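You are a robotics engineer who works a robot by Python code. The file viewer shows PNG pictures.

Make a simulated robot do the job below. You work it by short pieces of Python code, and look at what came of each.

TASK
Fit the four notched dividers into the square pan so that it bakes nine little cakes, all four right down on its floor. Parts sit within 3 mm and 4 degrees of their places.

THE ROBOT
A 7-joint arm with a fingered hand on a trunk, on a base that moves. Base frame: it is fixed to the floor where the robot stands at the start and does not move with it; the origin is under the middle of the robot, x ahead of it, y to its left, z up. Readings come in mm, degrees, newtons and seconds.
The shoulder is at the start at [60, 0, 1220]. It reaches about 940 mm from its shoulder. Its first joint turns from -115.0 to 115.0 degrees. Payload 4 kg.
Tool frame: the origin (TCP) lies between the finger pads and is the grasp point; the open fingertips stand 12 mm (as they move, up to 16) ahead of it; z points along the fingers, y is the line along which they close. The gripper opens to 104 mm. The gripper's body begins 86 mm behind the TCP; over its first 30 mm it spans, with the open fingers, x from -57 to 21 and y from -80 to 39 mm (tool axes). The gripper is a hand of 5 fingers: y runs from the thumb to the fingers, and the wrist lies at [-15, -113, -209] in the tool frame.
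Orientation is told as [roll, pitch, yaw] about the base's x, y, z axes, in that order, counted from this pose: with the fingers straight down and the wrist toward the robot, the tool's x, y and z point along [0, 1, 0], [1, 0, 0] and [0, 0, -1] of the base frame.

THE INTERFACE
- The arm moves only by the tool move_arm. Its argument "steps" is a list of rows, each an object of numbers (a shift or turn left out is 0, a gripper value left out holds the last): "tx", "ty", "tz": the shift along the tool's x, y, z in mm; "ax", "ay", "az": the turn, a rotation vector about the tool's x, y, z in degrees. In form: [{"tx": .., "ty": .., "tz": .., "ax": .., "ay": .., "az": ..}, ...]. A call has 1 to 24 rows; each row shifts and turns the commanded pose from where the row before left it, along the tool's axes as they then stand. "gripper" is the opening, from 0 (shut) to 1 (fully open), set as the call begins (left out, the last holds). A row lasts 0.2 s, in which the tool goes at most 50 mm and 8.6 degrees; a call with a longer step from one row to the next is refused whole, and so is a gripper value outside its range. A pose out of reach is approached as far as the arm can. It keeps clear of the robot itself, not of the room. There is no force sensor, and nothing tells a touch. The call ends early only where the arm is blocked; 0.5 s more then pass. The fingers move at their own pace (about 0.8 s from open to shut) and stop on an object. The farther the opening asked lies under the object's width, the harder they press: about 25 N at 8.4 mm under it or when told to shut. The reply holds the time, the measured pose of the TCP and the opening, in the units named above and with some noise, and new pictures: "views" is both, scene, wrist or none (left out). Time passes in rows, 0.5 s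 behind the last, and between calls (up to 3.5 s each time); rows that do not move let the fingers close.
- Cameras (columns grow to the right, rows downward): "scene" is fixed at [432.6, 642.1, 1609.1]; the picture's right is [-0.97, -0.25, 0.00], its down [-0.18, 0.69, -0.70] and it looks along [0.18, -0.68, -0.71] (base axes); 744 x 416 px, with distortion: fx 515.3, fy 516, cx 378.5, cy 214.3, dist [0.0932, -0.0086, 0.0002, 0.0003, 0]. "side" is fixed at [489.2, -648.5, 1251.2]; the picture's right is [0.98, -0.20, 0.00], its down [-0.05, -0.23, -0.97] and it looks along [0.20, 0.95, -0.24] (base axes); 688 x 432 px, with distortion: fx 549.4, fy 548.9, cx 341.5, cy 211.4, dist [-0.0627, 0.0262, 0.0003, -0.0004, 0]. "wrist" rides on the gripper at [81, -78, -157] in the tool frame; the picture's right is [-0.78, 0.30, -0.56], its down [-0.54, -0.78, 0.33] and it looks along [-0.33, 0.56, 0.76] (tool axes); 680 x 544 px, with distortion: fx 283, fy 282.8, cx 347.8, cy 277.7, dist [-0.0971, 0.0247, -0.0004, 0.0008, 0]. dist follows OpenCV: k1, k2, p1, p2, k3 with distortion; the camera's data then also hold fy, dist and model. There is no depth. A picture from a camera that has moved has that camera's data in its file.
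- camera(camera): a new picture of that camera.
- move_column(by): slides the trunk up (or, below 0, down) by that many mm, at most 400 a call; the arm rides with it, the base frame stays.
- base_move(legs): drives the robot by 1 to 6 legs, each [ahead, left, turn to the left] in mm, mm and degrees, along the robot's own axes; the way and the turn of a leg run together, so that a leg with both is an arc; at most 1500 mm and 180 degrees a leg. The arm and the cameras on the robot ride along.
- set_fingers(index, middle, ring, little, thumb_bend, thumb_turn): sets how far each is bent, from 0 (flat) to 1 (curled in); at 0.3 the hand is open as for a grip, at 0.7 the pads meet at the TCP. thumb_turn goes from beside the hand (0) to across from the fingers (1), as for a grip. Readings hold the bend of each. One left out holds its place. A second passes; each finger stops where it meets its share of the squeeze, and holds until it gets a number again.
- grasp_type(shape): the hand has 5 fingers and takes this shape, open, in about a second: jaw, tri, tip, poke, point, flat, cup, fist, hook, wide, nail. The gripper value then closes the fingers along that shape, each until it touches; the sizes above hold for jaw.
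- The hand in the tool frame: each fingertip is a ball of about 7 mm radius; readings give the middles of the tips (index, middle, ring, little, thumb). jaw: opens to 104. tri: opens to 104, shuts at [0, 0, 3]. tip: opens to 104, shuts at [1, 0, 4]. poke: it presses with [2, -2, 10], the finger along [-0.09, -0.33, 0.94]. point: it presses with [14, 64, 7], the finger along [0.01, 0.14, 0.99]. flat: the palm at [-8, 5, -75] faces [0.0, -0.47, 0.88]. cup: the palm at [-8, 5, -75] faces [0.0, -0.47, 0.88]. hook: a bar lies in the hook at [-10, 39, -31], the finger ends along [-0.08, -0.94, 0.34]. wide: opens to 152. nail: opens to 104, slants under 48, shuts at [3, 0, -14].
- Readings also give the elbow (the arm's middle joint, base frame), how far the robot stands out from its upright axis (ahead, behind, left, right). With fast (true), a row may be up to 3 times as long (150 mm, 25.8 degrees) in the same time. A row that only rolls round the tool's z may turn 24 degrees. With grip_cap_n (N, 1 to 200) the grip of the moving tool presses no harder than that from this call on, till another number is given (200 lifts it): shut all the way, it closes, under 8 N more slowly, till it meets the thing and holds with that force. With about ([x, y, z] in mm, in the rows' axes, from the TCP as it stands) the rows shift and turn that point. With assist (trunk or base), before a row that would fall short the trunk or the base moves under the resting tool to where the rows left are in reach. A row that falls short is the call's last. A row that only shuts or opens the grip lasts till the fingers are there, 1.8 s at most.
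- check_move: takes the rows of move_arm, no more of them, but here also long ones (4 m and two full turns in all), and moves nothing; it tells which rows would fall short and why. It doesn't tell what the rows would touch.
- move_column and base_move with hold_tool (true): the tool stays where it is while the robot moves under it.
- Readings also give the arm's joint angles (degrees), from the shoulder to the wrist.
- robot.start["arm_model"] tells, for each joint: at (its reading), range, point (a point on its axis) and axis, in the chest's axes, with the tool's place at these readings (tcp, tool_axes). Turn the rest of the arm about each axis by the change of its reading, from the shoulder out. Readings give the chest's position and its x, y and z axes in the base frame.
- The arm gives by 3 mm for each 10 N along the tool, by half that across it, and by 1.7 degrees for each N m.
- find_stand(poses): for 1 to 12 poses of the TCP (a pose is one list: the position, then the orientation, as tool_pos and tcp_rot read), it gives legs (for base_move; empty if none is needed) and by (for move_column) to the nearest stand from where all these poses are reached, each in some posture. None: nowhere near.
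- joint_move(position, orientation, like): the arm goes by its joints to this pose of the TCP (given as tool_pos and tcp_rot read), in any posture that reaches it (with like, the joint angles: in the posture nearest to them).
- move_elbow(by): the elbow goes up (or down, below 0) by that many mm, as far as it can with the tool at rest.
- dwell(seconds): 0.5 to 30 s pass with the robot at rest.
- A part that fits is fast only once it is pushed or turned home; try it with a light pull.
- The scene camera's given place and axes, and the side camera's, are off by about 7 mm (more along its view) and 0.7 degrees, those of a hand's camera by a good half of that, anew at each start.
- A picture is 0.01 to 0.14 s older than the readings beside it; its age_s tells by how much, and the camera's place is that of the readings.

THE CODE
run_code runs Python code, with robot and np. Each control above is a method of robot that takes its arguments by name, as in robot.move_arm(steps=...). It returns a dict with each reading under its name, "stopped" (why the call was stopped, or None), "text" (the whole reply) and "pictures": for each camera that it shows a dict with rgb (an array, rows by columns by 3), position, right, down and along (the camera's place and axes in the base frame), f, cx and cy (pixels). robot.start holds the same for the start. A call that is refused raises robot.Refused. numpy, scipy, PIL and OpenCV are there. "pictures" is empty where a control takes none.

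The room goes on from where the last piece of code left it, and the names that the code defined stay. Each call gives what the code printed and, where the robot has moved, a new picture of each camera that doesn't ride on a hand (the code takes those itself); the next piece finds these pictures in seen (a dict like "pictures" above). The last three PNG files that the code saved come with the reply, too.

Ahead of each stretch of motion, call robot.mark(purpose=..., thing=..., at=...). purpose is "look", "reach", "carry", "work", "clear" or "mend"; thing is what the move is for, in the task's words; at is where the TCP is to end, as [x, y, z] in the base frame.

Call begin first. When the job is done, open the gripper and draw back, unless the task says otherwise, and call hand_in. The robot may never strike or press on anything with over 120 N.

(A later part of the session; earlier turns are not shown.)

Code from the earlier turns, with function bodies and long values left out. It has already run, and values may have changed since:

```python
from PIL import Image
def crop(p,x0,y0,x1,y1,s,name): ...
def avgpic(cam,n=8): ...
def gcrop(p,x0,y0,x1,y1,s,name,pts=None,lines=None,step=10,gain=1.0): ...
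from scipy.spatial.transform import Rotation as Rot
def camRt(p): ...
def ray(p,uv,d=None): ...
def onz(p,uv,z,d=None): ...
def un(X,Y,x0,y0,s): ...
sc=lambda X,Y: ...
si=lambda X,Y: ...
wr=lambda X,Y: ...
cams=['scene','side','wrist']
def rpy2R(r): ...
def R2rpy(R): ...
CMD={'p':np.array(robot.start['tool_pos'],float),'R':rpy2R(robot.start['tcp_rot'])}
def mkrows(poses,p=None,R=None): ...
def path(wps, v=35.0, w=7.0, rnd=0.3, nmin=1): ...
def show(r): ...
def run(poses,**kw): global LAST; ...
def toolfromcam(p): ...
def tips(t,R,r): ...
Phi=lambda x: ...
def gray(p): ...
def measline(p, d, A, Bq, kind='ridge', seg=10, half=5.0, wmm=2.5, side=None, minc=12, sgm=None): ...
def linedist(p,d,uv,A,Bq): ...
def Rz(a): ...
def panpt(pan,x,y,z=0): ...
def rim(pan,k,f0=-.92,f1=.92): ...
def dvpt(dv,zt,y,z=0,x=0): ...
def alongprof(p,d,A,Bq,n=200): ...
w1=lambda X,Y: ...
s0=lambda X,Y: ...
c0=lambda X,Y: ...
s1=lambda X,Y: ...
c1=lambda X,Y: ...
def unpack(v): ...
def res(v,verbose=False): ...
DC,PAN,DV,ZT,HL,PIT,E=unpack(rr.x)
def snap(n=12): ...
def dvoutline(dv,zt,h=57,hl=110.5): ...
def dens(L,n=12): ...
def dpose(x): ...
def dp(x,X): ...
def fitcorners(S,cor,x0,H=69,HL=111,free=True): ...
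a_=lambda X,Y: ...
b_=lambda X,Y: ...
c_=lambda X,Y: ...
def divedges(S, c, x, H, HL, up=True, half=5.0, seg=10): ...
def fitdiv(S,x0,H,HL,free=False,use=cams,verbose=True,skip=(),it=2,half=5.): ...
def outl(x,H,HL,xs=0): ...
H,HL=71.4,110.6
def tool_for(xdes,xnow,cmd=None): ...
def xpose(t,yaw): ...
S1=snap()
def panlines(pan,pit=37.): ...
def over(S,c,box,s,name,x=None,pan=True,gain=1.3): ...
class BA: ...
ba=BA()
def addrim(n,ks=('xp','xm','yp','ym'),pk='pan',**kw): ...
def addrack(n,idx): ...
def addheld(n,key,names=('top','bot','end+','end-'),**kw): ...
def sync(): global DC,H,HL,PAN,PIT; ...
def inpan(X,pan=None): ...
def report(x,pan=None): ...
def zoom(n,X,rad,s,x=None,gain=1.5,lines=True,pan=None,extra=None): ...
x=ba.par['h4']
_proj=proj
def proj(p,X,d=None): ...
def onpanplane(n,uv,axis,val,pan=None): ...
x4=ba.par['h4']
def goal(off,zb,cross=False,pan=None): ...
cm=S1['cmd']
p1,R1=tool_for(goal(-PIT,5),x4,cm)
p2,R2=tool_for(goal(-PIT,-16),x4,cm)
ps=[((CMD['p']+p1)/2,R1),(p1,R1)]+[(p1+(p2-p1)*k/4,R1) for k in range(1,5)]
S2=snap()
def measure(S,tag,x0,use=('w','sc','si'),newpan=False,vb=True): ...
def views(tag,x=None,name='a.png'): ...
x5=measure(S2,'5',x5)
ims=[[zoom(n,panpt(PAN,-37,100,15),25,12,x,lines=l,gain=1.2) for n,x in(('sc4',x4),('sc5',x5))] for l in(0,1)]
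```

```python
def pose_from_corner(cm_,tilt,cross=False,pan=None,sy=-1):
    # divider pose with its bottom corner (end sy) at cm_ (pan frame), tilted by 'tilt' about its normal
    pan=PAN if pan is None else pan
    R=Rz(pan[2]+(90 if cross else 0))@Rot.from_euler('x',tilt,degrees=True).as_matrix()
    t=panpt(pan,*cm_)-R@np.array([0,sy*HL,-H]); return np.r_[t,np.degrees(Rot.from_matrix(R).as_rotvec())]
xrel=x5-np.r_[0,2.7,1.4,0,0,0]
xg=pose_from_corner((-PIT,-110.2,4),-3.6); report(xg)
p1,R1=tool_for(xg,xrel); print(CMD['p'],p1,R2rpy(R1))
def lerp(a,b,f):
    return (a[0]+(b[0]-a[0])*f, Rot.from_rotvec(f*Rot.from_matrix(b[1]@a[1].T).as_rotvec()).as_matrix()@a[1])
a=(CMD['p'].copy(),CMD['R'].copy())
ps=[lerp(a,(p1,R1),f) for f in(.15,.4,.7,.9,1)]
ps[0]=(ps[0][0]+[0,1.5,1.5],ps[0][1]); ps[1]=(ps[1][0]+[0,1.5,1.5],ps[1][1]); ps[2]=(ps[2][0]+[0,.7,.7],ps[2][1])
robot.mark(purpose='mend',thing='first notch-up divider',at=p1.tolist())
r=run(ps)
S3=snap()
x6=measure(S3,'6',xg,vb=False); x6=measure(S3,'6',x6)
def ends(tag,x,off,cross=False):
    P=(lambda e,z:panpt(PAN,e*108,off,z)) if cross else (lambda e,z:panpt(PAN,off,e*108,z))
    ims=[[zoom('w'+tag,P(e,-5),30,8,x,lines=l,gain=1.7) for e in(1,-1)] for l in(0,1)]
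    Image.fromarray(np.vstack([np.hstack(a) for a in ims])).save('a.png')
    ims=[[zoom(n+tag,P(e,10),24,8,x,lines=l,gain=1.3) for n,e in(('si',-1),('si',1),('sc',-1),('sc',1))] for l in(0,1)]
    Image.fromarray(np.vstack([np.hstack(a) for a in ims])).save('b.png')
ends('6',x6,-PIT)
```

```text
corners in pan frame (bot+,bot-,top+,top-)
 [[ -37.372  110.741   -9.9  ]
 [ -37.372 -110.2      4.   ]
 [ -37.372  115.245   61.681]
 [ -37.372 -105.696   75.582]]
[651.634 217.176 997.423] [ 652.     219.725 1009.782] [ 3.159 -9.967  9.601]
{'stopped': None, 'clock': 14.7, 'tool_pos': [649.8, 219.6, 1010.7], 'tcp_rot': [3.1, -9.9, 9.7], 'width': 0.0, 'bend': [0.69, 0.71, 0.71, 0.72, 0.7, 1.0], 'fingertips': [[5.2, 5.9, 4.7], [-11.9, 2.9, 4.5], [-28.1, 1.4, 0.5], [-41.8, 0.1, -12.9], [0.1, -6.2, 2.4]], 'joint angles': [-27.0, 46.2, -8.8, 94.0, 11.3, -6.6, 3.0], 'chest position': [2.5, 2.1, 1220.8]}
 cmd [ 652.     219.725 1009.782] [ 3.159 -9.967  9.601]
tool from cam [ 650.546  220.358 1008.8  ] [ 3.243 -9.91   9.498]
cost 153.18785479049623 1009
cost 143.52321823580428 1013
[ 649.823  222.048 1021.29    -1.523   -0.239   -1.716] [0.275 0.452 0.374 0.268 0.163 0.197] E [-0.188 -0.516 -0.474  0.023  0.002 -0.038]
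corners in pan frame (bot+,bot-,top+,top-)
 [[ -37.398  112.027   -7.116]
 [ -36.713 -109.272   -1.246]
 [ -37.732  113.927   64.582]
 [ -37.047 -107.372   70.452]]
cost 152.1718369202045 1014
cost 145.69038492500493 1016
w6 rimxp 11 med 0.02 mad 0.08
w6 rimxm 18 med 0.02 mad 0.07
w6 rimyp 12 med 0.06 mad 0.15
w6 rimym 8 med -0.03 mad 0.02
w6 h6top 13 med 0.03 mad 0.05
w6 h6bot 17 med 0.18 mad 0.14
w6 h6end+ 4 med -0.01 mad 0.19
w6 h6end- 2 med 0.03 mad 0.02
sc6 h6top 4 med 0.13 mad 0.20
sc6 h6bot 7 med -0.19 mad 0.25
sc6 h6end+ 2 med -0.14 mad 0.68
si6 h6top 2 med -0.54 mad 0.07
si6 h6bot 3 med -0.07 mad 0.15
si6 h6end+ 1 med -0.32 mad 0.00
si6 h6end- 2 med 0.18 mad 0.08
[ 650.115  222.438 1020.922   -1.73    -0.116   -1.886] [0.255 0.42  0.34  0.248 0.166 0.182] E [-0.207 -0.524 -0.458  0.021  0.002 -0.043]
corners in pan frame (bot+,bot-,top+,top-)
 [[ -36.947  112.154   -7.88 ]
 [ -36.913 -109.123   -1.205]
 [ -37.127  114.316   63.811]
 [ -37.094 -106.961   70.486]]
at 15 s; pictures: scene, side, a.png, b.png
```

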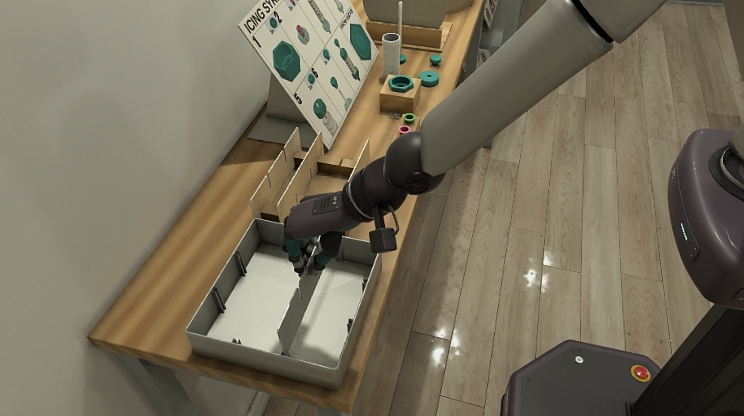

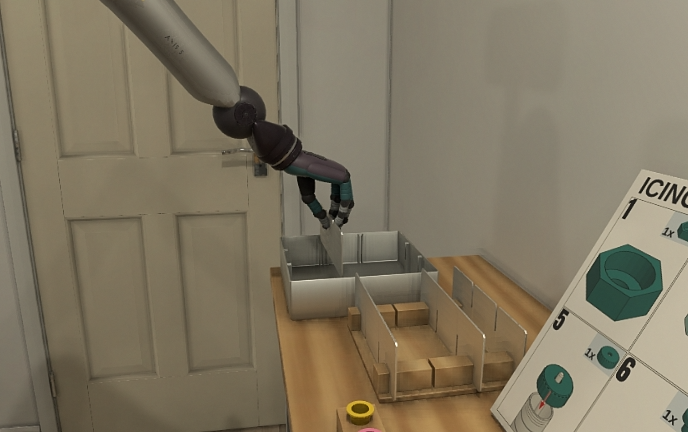

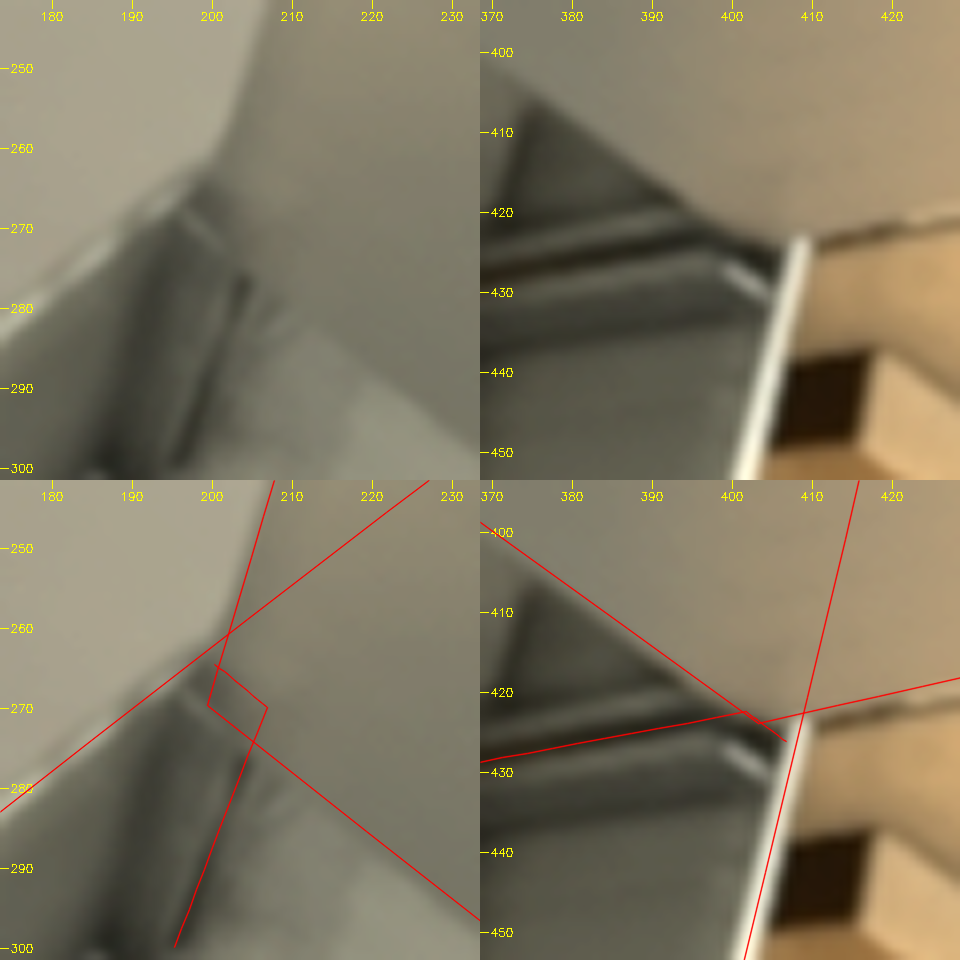

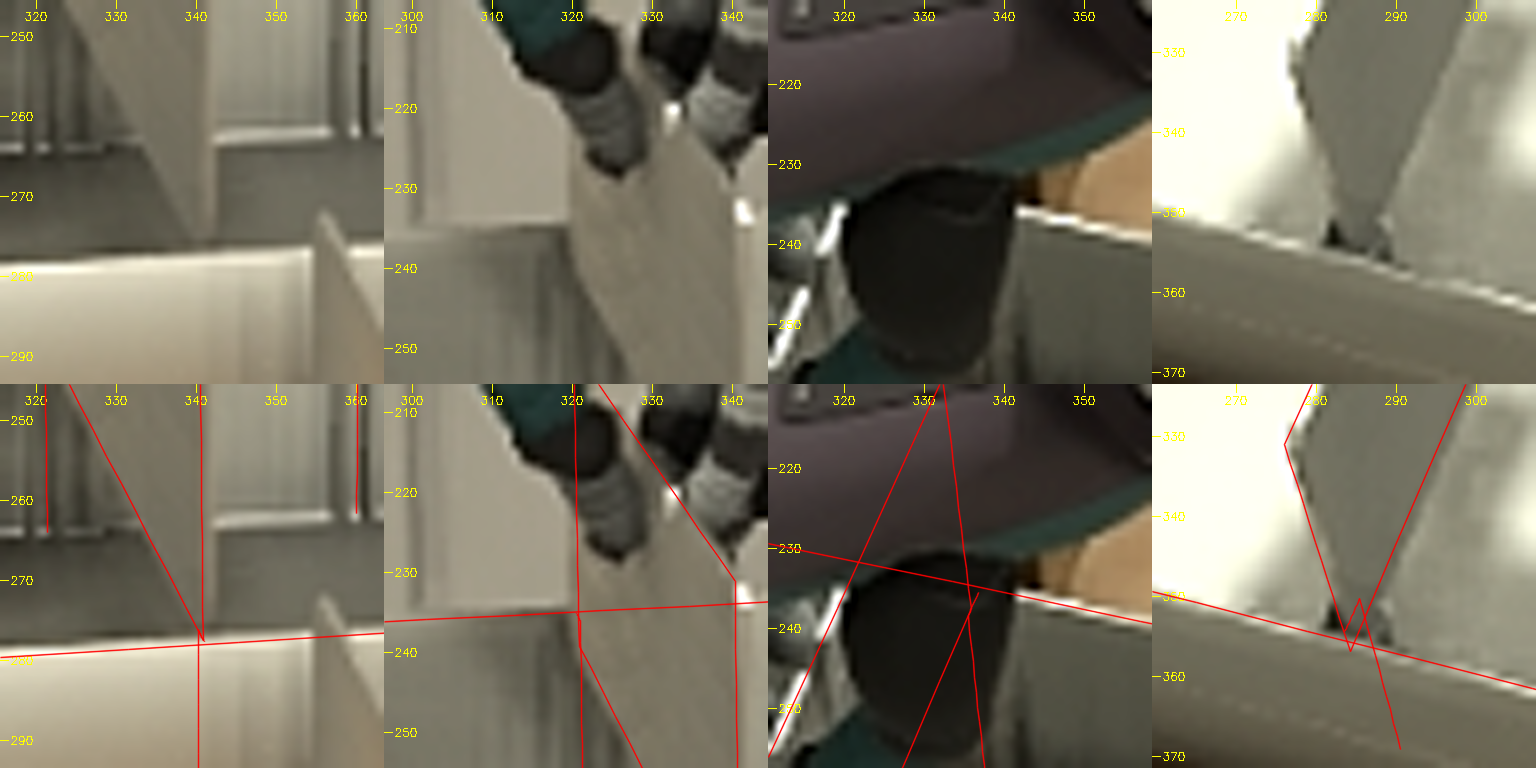

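```python
x6c=x6+np.r_[0.4,0,0,0,0,0]
cm=S3['cmd']
g1=goal(-PIT,-7); g1[:3]+=Rz(PAN[2])@[0,1.0,0]
g2_=goal(-PIT,-17); g2_[:3]+=Rz(PAN[2])@[0,0.6,0]
A_=tool_for(g1,x6c,cm); B_=tool_for(g2_,x6c,cm); a=(CMD['p'].copy(),CMD['R'].copy())
ps=[lerp(a,A_,.5),A_]+[lerp(A_,B_,f) for f in(.33,.67,1)]
robot.mark(purpose='carry',thing='first notch-up divider',at=(B_[0]-[0,0,40]).tolist())
r=run(ps)
S4=snap()
x7=measure(S4,'7',g2_,vb=False); x7=measure(S4,'7',x7)
ends('7',x7,-PIT)
```

```text
{'stopped': None, 'clock': 16.3, 'tool_pos': [649.4, 216.9, 998.6], 'tcp_rot': [4.9, -10.1, 9.4], 'width': 0.0, 'bend': [0.7, 0.71, 0.71, 0.72, 0.7, 1.0], 'fingertips': [[6.7, 5.1, 3.5], [-11.9, 2.9, 4.5], [-28.1, 1.4, 0.5], [-41.6, 2.5, -13.0], [0.1, -6.2, 2.4]], 'joint angles': [-22.9, 47.3, -4.5, 94.4, 9.5, -8.9, 3.1], 'chest position': [2.5, 2.1, 1220.8]}
 cmd [651.22  216.995 997.278] [  4.908 -10.165   9.284]
tool from cam [649.926 217.659 998.488] [  4.977 -10.107   9.303]
cost 168.37496339424234 1131
cost 174.8498970470921 1137
[ 649.445  218.139 1010.278    2.226   -0.252   -1.646] [0.34  0.262 0.474 0.233 0.157 0.166] E [-0.353 -0.508  0.317  0.037 -0.019  0.007]
corners in pan frame (bot+,bot-,top+,top-)
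 [[ -37.867  112.753  -10.859]
 [ -36.883 -108.455  -19.469]
 [ -38.13   109.963   60.809]
 [ -37.146 -111.246   52.2  ]]
cost 176.1355627732416 1132
cost 174.77630754898735 1137
w7 rimxp 11 med 0.06 mad 0.05
w7 rimxm 18 med 0.05 mad 0.04
w7 rimyp 15 med -0.01 mad 0.05
w7 rimym 10 med -0.03 mad 0.06
w7 h7top 14 med -0.00 mad 0.02
w7 h7bot 16 med 0.05 mad 0.12
w7 h7end+ 4 med -0.01 mad 0.09
w7 h7end- 1 med -1.66 mad 0.00
sc7 h7top 6 med 0.08 mad 0.13
sc7 h7bot 6 med -0.01 mad 0.04
sc7 h7end+ 2 med 0.22 mad 0.25
si7 h7top 1 med -0.10 mad 0.00
si7 h7bot 1 med -0.07 mad 0.00
si7 h7end+ 2 med -0.72 mad 0.89
si7 h7end- 2 med 0.31 mad 0.57
[ 649.435  218.141 1010.283    2.228   -0.257   -1.64 ] [0.316 0.257 0.44  0.216 0.157 0.15 ] E [-0.345 -0.497  0.318  0.039 -0.02   0.005]
corners in pan frame (bot+,bot-,top+,top-)
 [[ -37.884  112.758  -10.85 ]
 [ -36.876 -108.45   -19.47 ]
 [ -38.152  109.964   60.818]
 [ -37.145 -111.243   52.199]]
at 16 s; pictures: scene, side, a.png, b.png
```

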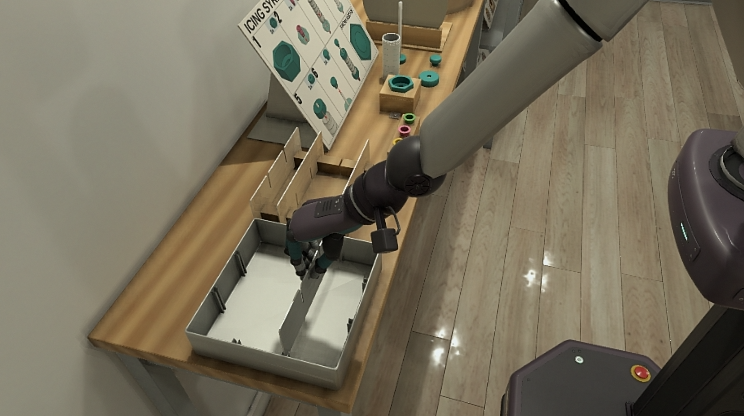

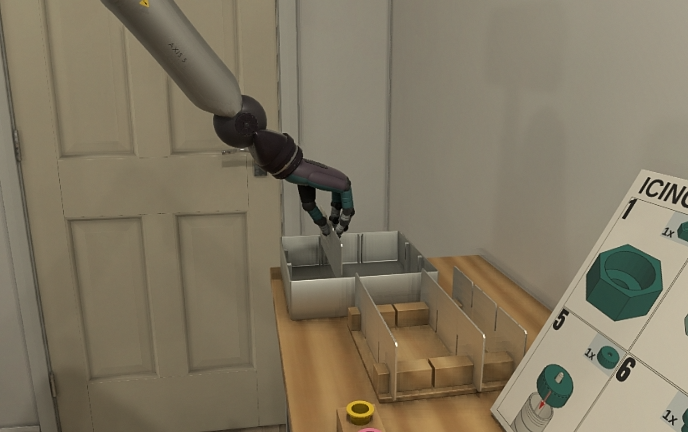

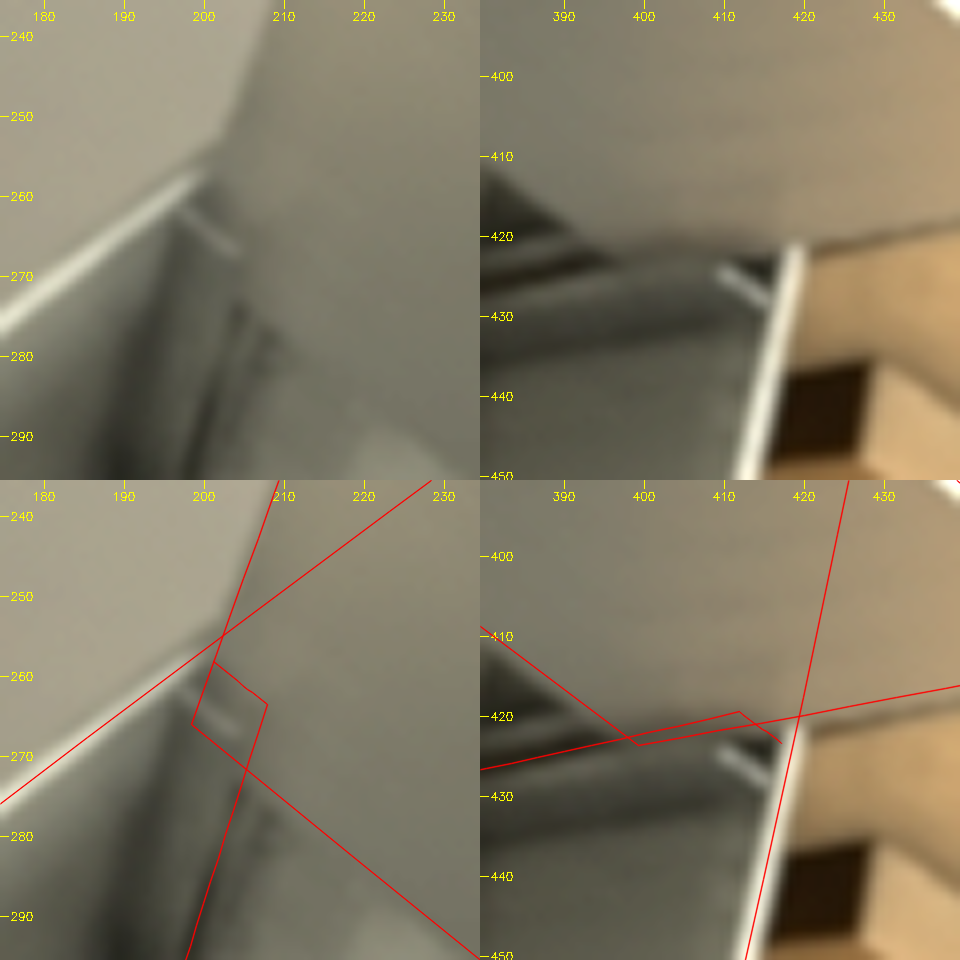

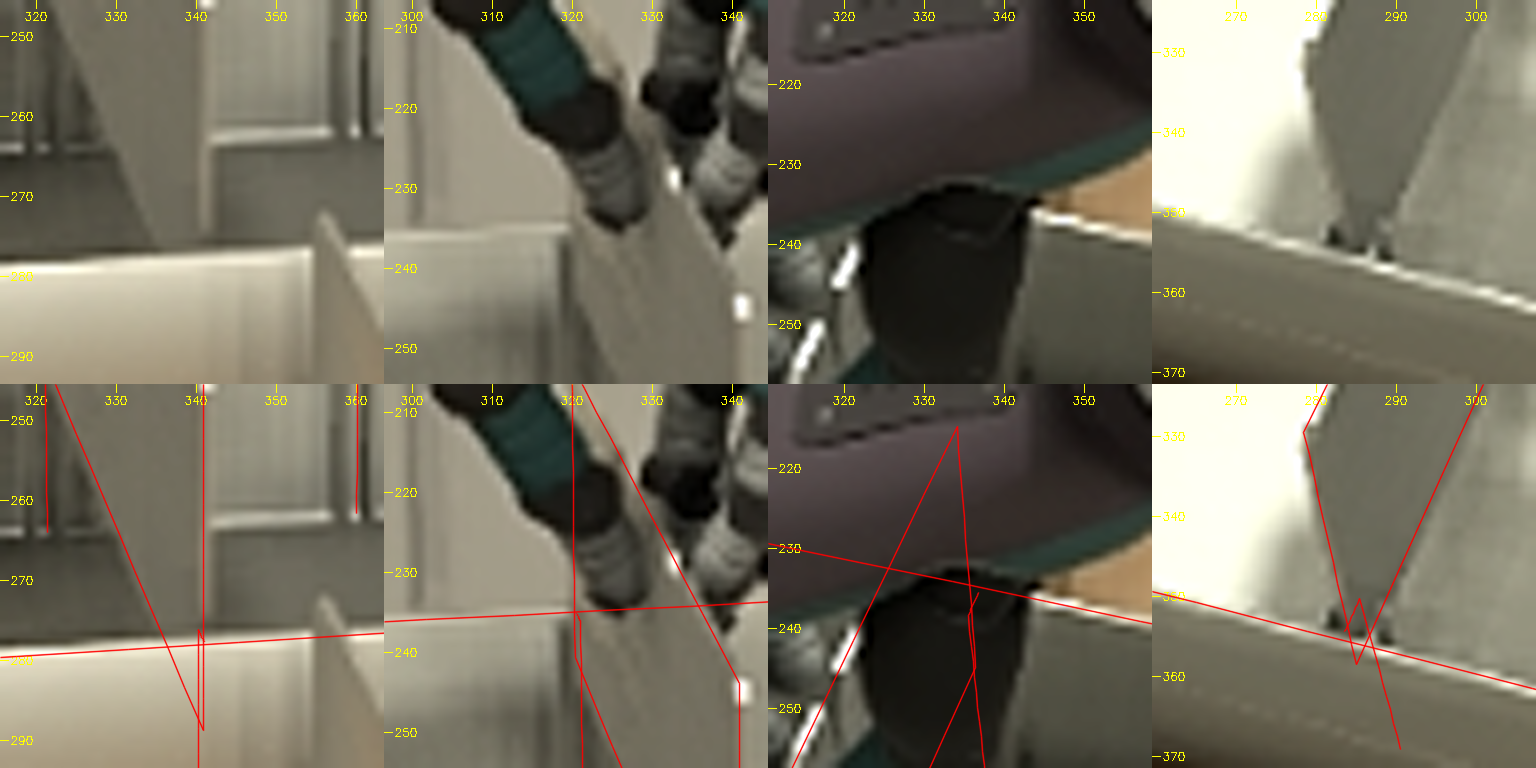

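```python
cm=S4['cmd']
def pose_mid(off,ym,zb,tilt=0,cross=False,pan=None):
    pan=PAN if pan is None else pan
    R=Rz(pan[2]+(90 if cross else 0))@Rot.from_euler('x',tilt,degrees=True).as_matrix()
    c=panpt(pan,-ym,off,zb) if cross else panpt(pan,off,ym,zb)
    return np.r_[c+R@np.array([0,0,H]),np.degrees(Rot.from_matrix(R).as_rotvec())]
xn=x7.copy(); xn[4]=0; xn[5]=PAN[2]
A_=tool_for(pose_mid(-PIT,0.2,-16,0.9),xn,cm); B_=tool_for(pose_mid(-PIT,0.2,-36,0.9),xn,cm); a=(CMD['p'].copy(),CMD['R'].copy())
print(a[0],A_[0],B_[0],R2rpy(A_[1]))
ps=[A_]+[lerp(A_,B_,f) for f in(.15,.4,.7,1)]
r=run(ps)
S5=snap()
x8=measure(S5,'8',pose_mid(-PIT,0,-36,0.3),vb=False); x8=measure(S5,'8',x8)
views('8',x8)
```

```text
[651.22  216.995 997.278] [651.485 216.398 996.513] [651.485 216.398 976.513] [ 3.579 -9.941  9.516]
{'stopped': None, 'clock': 17.7, 'tool_pos': [649.1, 216.5, 978.9], 'tcp_rot': [3.5, -10.2, 9.5], 'width': 0.0, 'bend': [0.7, 0.71, 0.71, 0.72, 0.7, 1.0], 'fingertips': [[6.3, 4.5, 4.2], [-11.9, 2.9, 4.5], [-28.1, 1.4, 0.5], [-41.6, 2.5, -13.0], [0.1, -6.2, 2.4]], 'joint angles': [-25.1, 50.1, -6.6, 93.9, 10.7, -10.8, 3.1], 'chest position': [2.6, 2.2, 1220.8]}
 cmd [651.485 216.398 976.513] [ 3.579 -9.941  9.516]
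tool from cam [648.086 217.715 977.97 ] [  3.525 -10.029   9.405]
cost 207.8125071030494 1239
cost 210.36737948732286 1255
[648.872 217.873 989.349   1.032  -0.634  -1.845] [0.212 0.306 0.298 0.19  0.157 0.132] E [-0.022 -0.675  1.914  0.105  0.006  0.129]
corners in pan frame (bot+,bot-,top+,top-)
 [[ -37.54   111.05   -34.12 ]
 [ -37.32  -110.292  -38.145]
 [ -38.312  109.745   37.588]
 [ -38.092 -111.597   33.562]]
cost 219.5603510423607 1249
cost 207.63976689640782 1254
w8 rimxp 10 med -0.07 mad 0.11
w8 rimxm 25 med 0.12 mad 0.07
w8 rimyp 15 med -0.01 mad 0.05
w8 rimym 10 med 0.01 mad 0.07
w8 h8top 13 med -0.02 mad 0.09
w8 h8bot 9 med 0.07 mad 0.07
w8 h8end+ 4 med 0.01 mad 0.55
w8 h8end- 5 med -0.11 mad 0.48
sc8 h8top 6 med 0.14 mad 0.03
sc8 h8bot 4 med -0.68 mad 0.63
sc8 h8end+ 1 med -0.10 mad 0.00
si8 h8top 1 med -0.10 mad 0.00
si8 h8bot 1 med -0.01 mad 0.00
si8 h8end+ 1 med -1.35 mad 0.00
[648.952 217.978 989.261   0.964  -0.642  -1.906] [0.224 0.314 0.316 0.201 0.158 0.14 ] E [-0.018 -0.661  1.9    0.108  0.008  0.134]
corners in pan frame (bot+,bot-,top+,top-)
 [[ -37.333  111.074  -34.339]
 [ -37.351 -110.272  -38.104]
 [ -38.117  109.854   37.37 ]
 [ -38.134 -111.492   33.605]]
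at 18 s; pictures: scene, side, a.png, b.png, c.png
```

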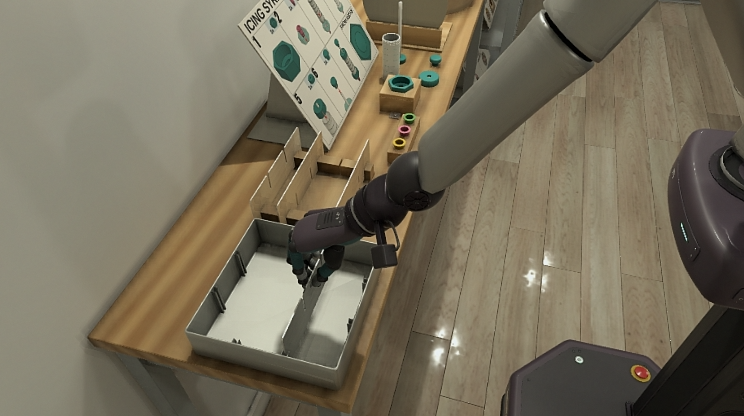

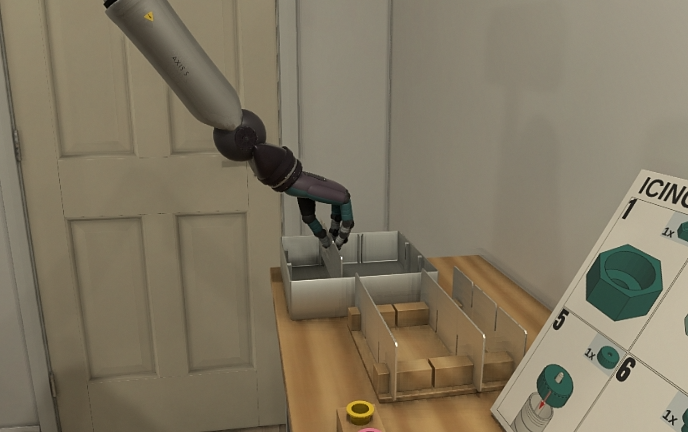

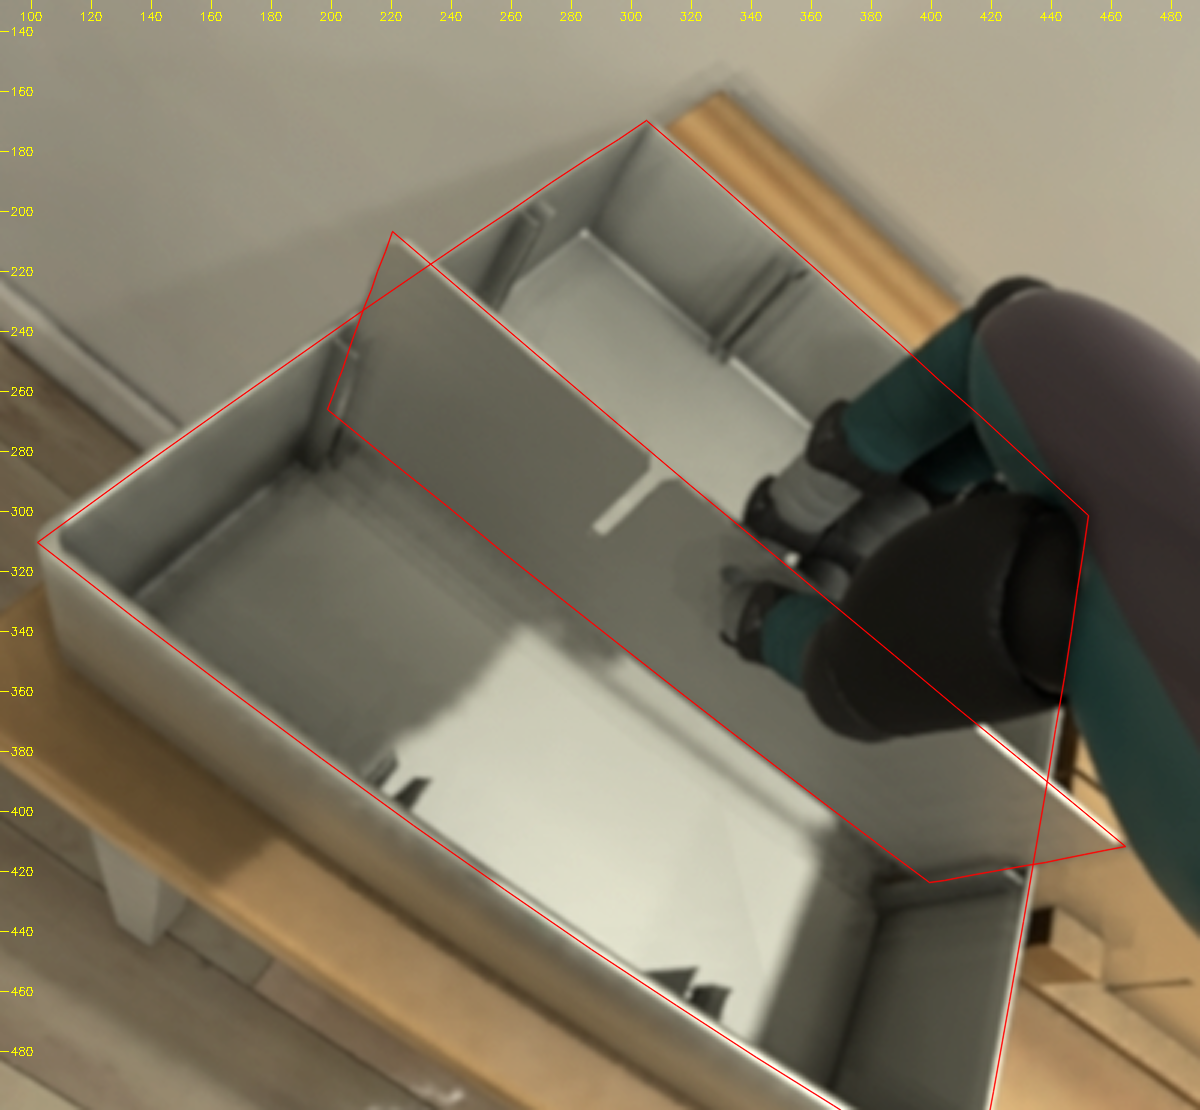

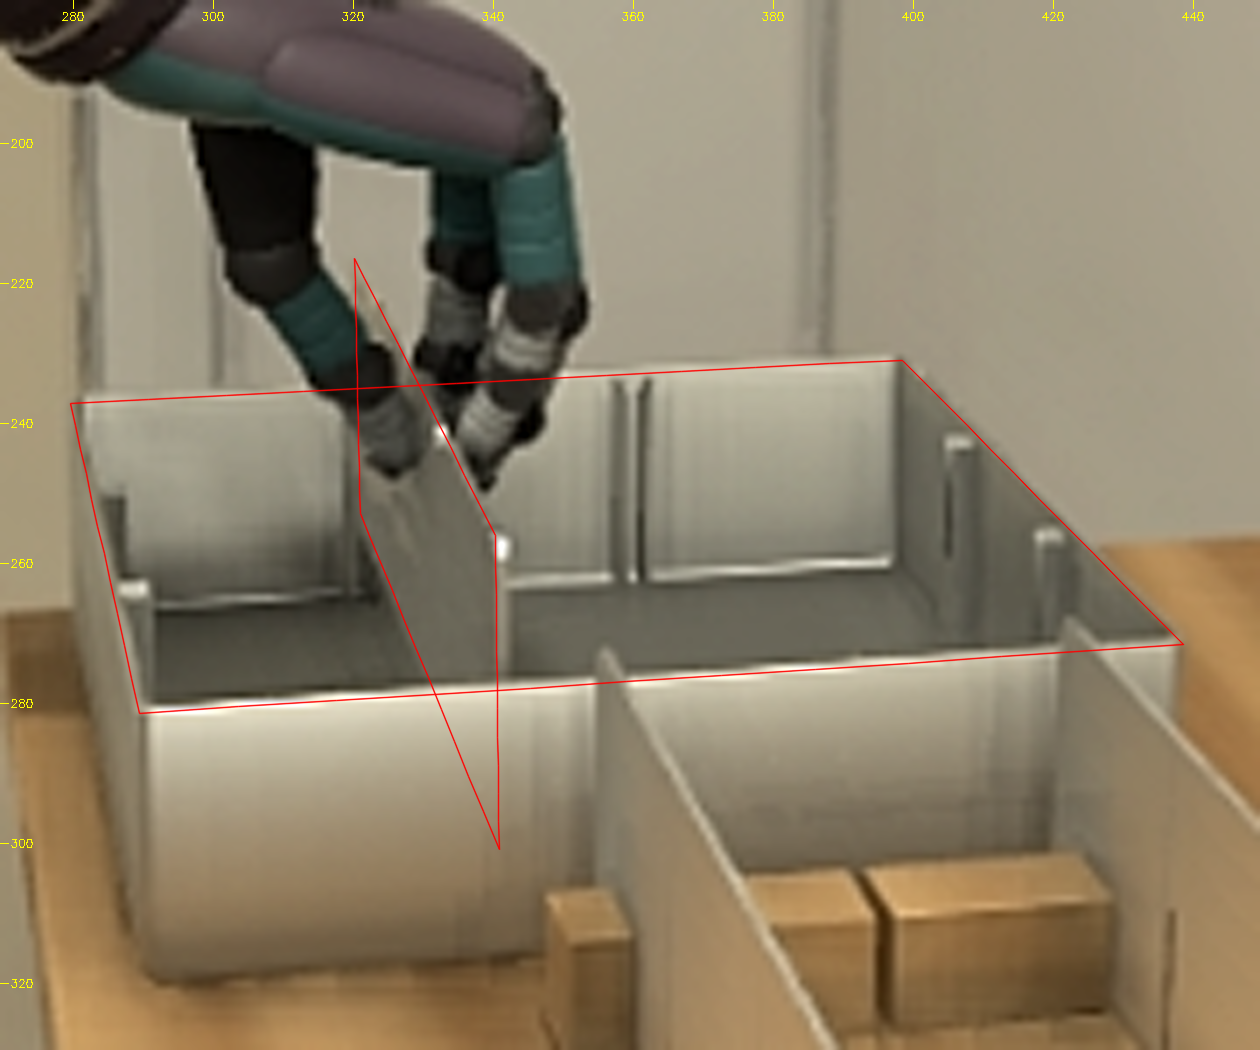

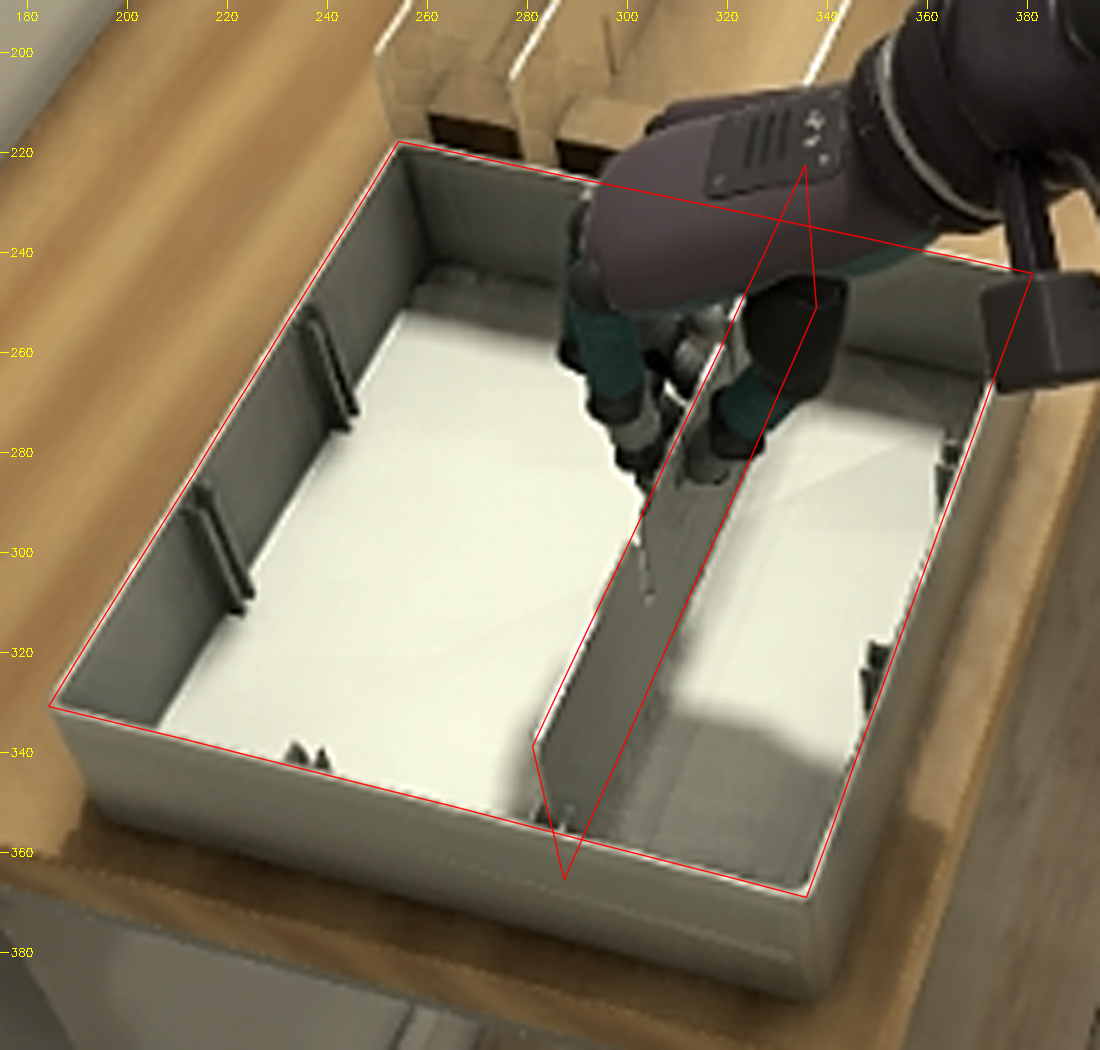

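```python
cm=S5['cmd']; xn=x8.copy(); xn[4]=0; xn[5]=PAN[2]
A_=tool_for(pose_mid(-PIT-.4,0.2,-42,0),xn,cm); B_=tool_for(pose_mid(-PIT-.4,0.2,-59,0),xn,cm)
ps=[A_]+[lerp(A_,B_,f) for f in(.4,.75,1)]
r=run(ps)
S6=snap()
x9=measure(S6,'9',pose_mid(-PIT,0,-57.5,0),vb=False); x9=measure(S6,'9',x9)
views('9',x9)
```

```text
{'stopped': None, 'clock': 18.9, 'tool_pos': [650.7, 217.6, 955.4], 'tcp_rot': [2.5, -9.9, 10.0], 'width': 0.0, 'bend': [0.7, 0.71, 0.71, 0.72, 0.7, 1.0], 'fingertips': [[6.3, 4.5, 4.2], [-11.9, 2.9, 4.5], [-28.1, 1.4, 0.5], [-41.6, 2.5, -13.0], [0.1, -6.2, 2.4]], 'joint angles': [-26.0, 53.2, -7.5, 92.7, 11.2, -12.3, 2.9], 'chest position': [2.2, 2.1, 1220.9]}
 cmd [651.869 217.19  953.777] [ 2.617 -9.764  9.681]
tool from cam [649.509 218.401 955.514] [  2.524 -10.026   9.702]
cost 240.00067627183876 1360
cost 228.1905748240389 1366
[649.281 220.025 967.489  -0.844  -0.34   -2.561] [0.294 0.58  0.37  0.321 0.169 0.253] E [-0.025 -0.825  1.327 -0.037 -0.093  0.008]
corners in pan frame (bot+,bot-,top+,top-)
 [[ -36.139  110.856  -59.615]
 [ -38.717 -110.484  -56.383]
 [ -36.576  111.908   12.1  ]
 [ -39.154 -109.432   15.331]]
cost 244.34441302872668 1368
cost 226.9052523136401 1367
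w9 rimxp 11 med 0.07 mad 0.14
w9 rimxm 28 med 0.03 mad 0.10
w9 rimyp 15 med 0.03 mad 0.04
w9 rimym 8 med -0.05 mad 0.01
w9 h9top 12 med -0.01 mad 0.07
w9 h9bot 11 med -0.03 mad 0.12
w9 h9end+ 1 med 0.01 mad 0.00
w9 h9end- 4 med -0.06 mad 0.34
sc9 h9top 5 med -0.07 mad 0.09
sc9 h9bot 2 med 0.02 mad 0.07
si9 h9top 2 med 0.09 mad 0.03
si9 h9end+ 1 med -0.68 mad 0.00
si9 h9end- 1 med 1.07 mad 0.00
[649.408 218.244 967.267  -0.772  -0.294  -2.498] [0.3   0.502 0.39  0.33  0.168 0.263] E [-0.015 -0.832  1.315 -0.04  -0.096  0.01 ]
corners in pan frame (bot+,bot-,top+,top-)
 [[ -36.134  109.173  -59.702]
 [ -38.466 -112.173  -56.744]
 [ -36.514  110.136   12.014]
 [ -38.845 -111.21    14.972]]
at 19 s; pictures: scene, side, a.png, b.png, c.png
```

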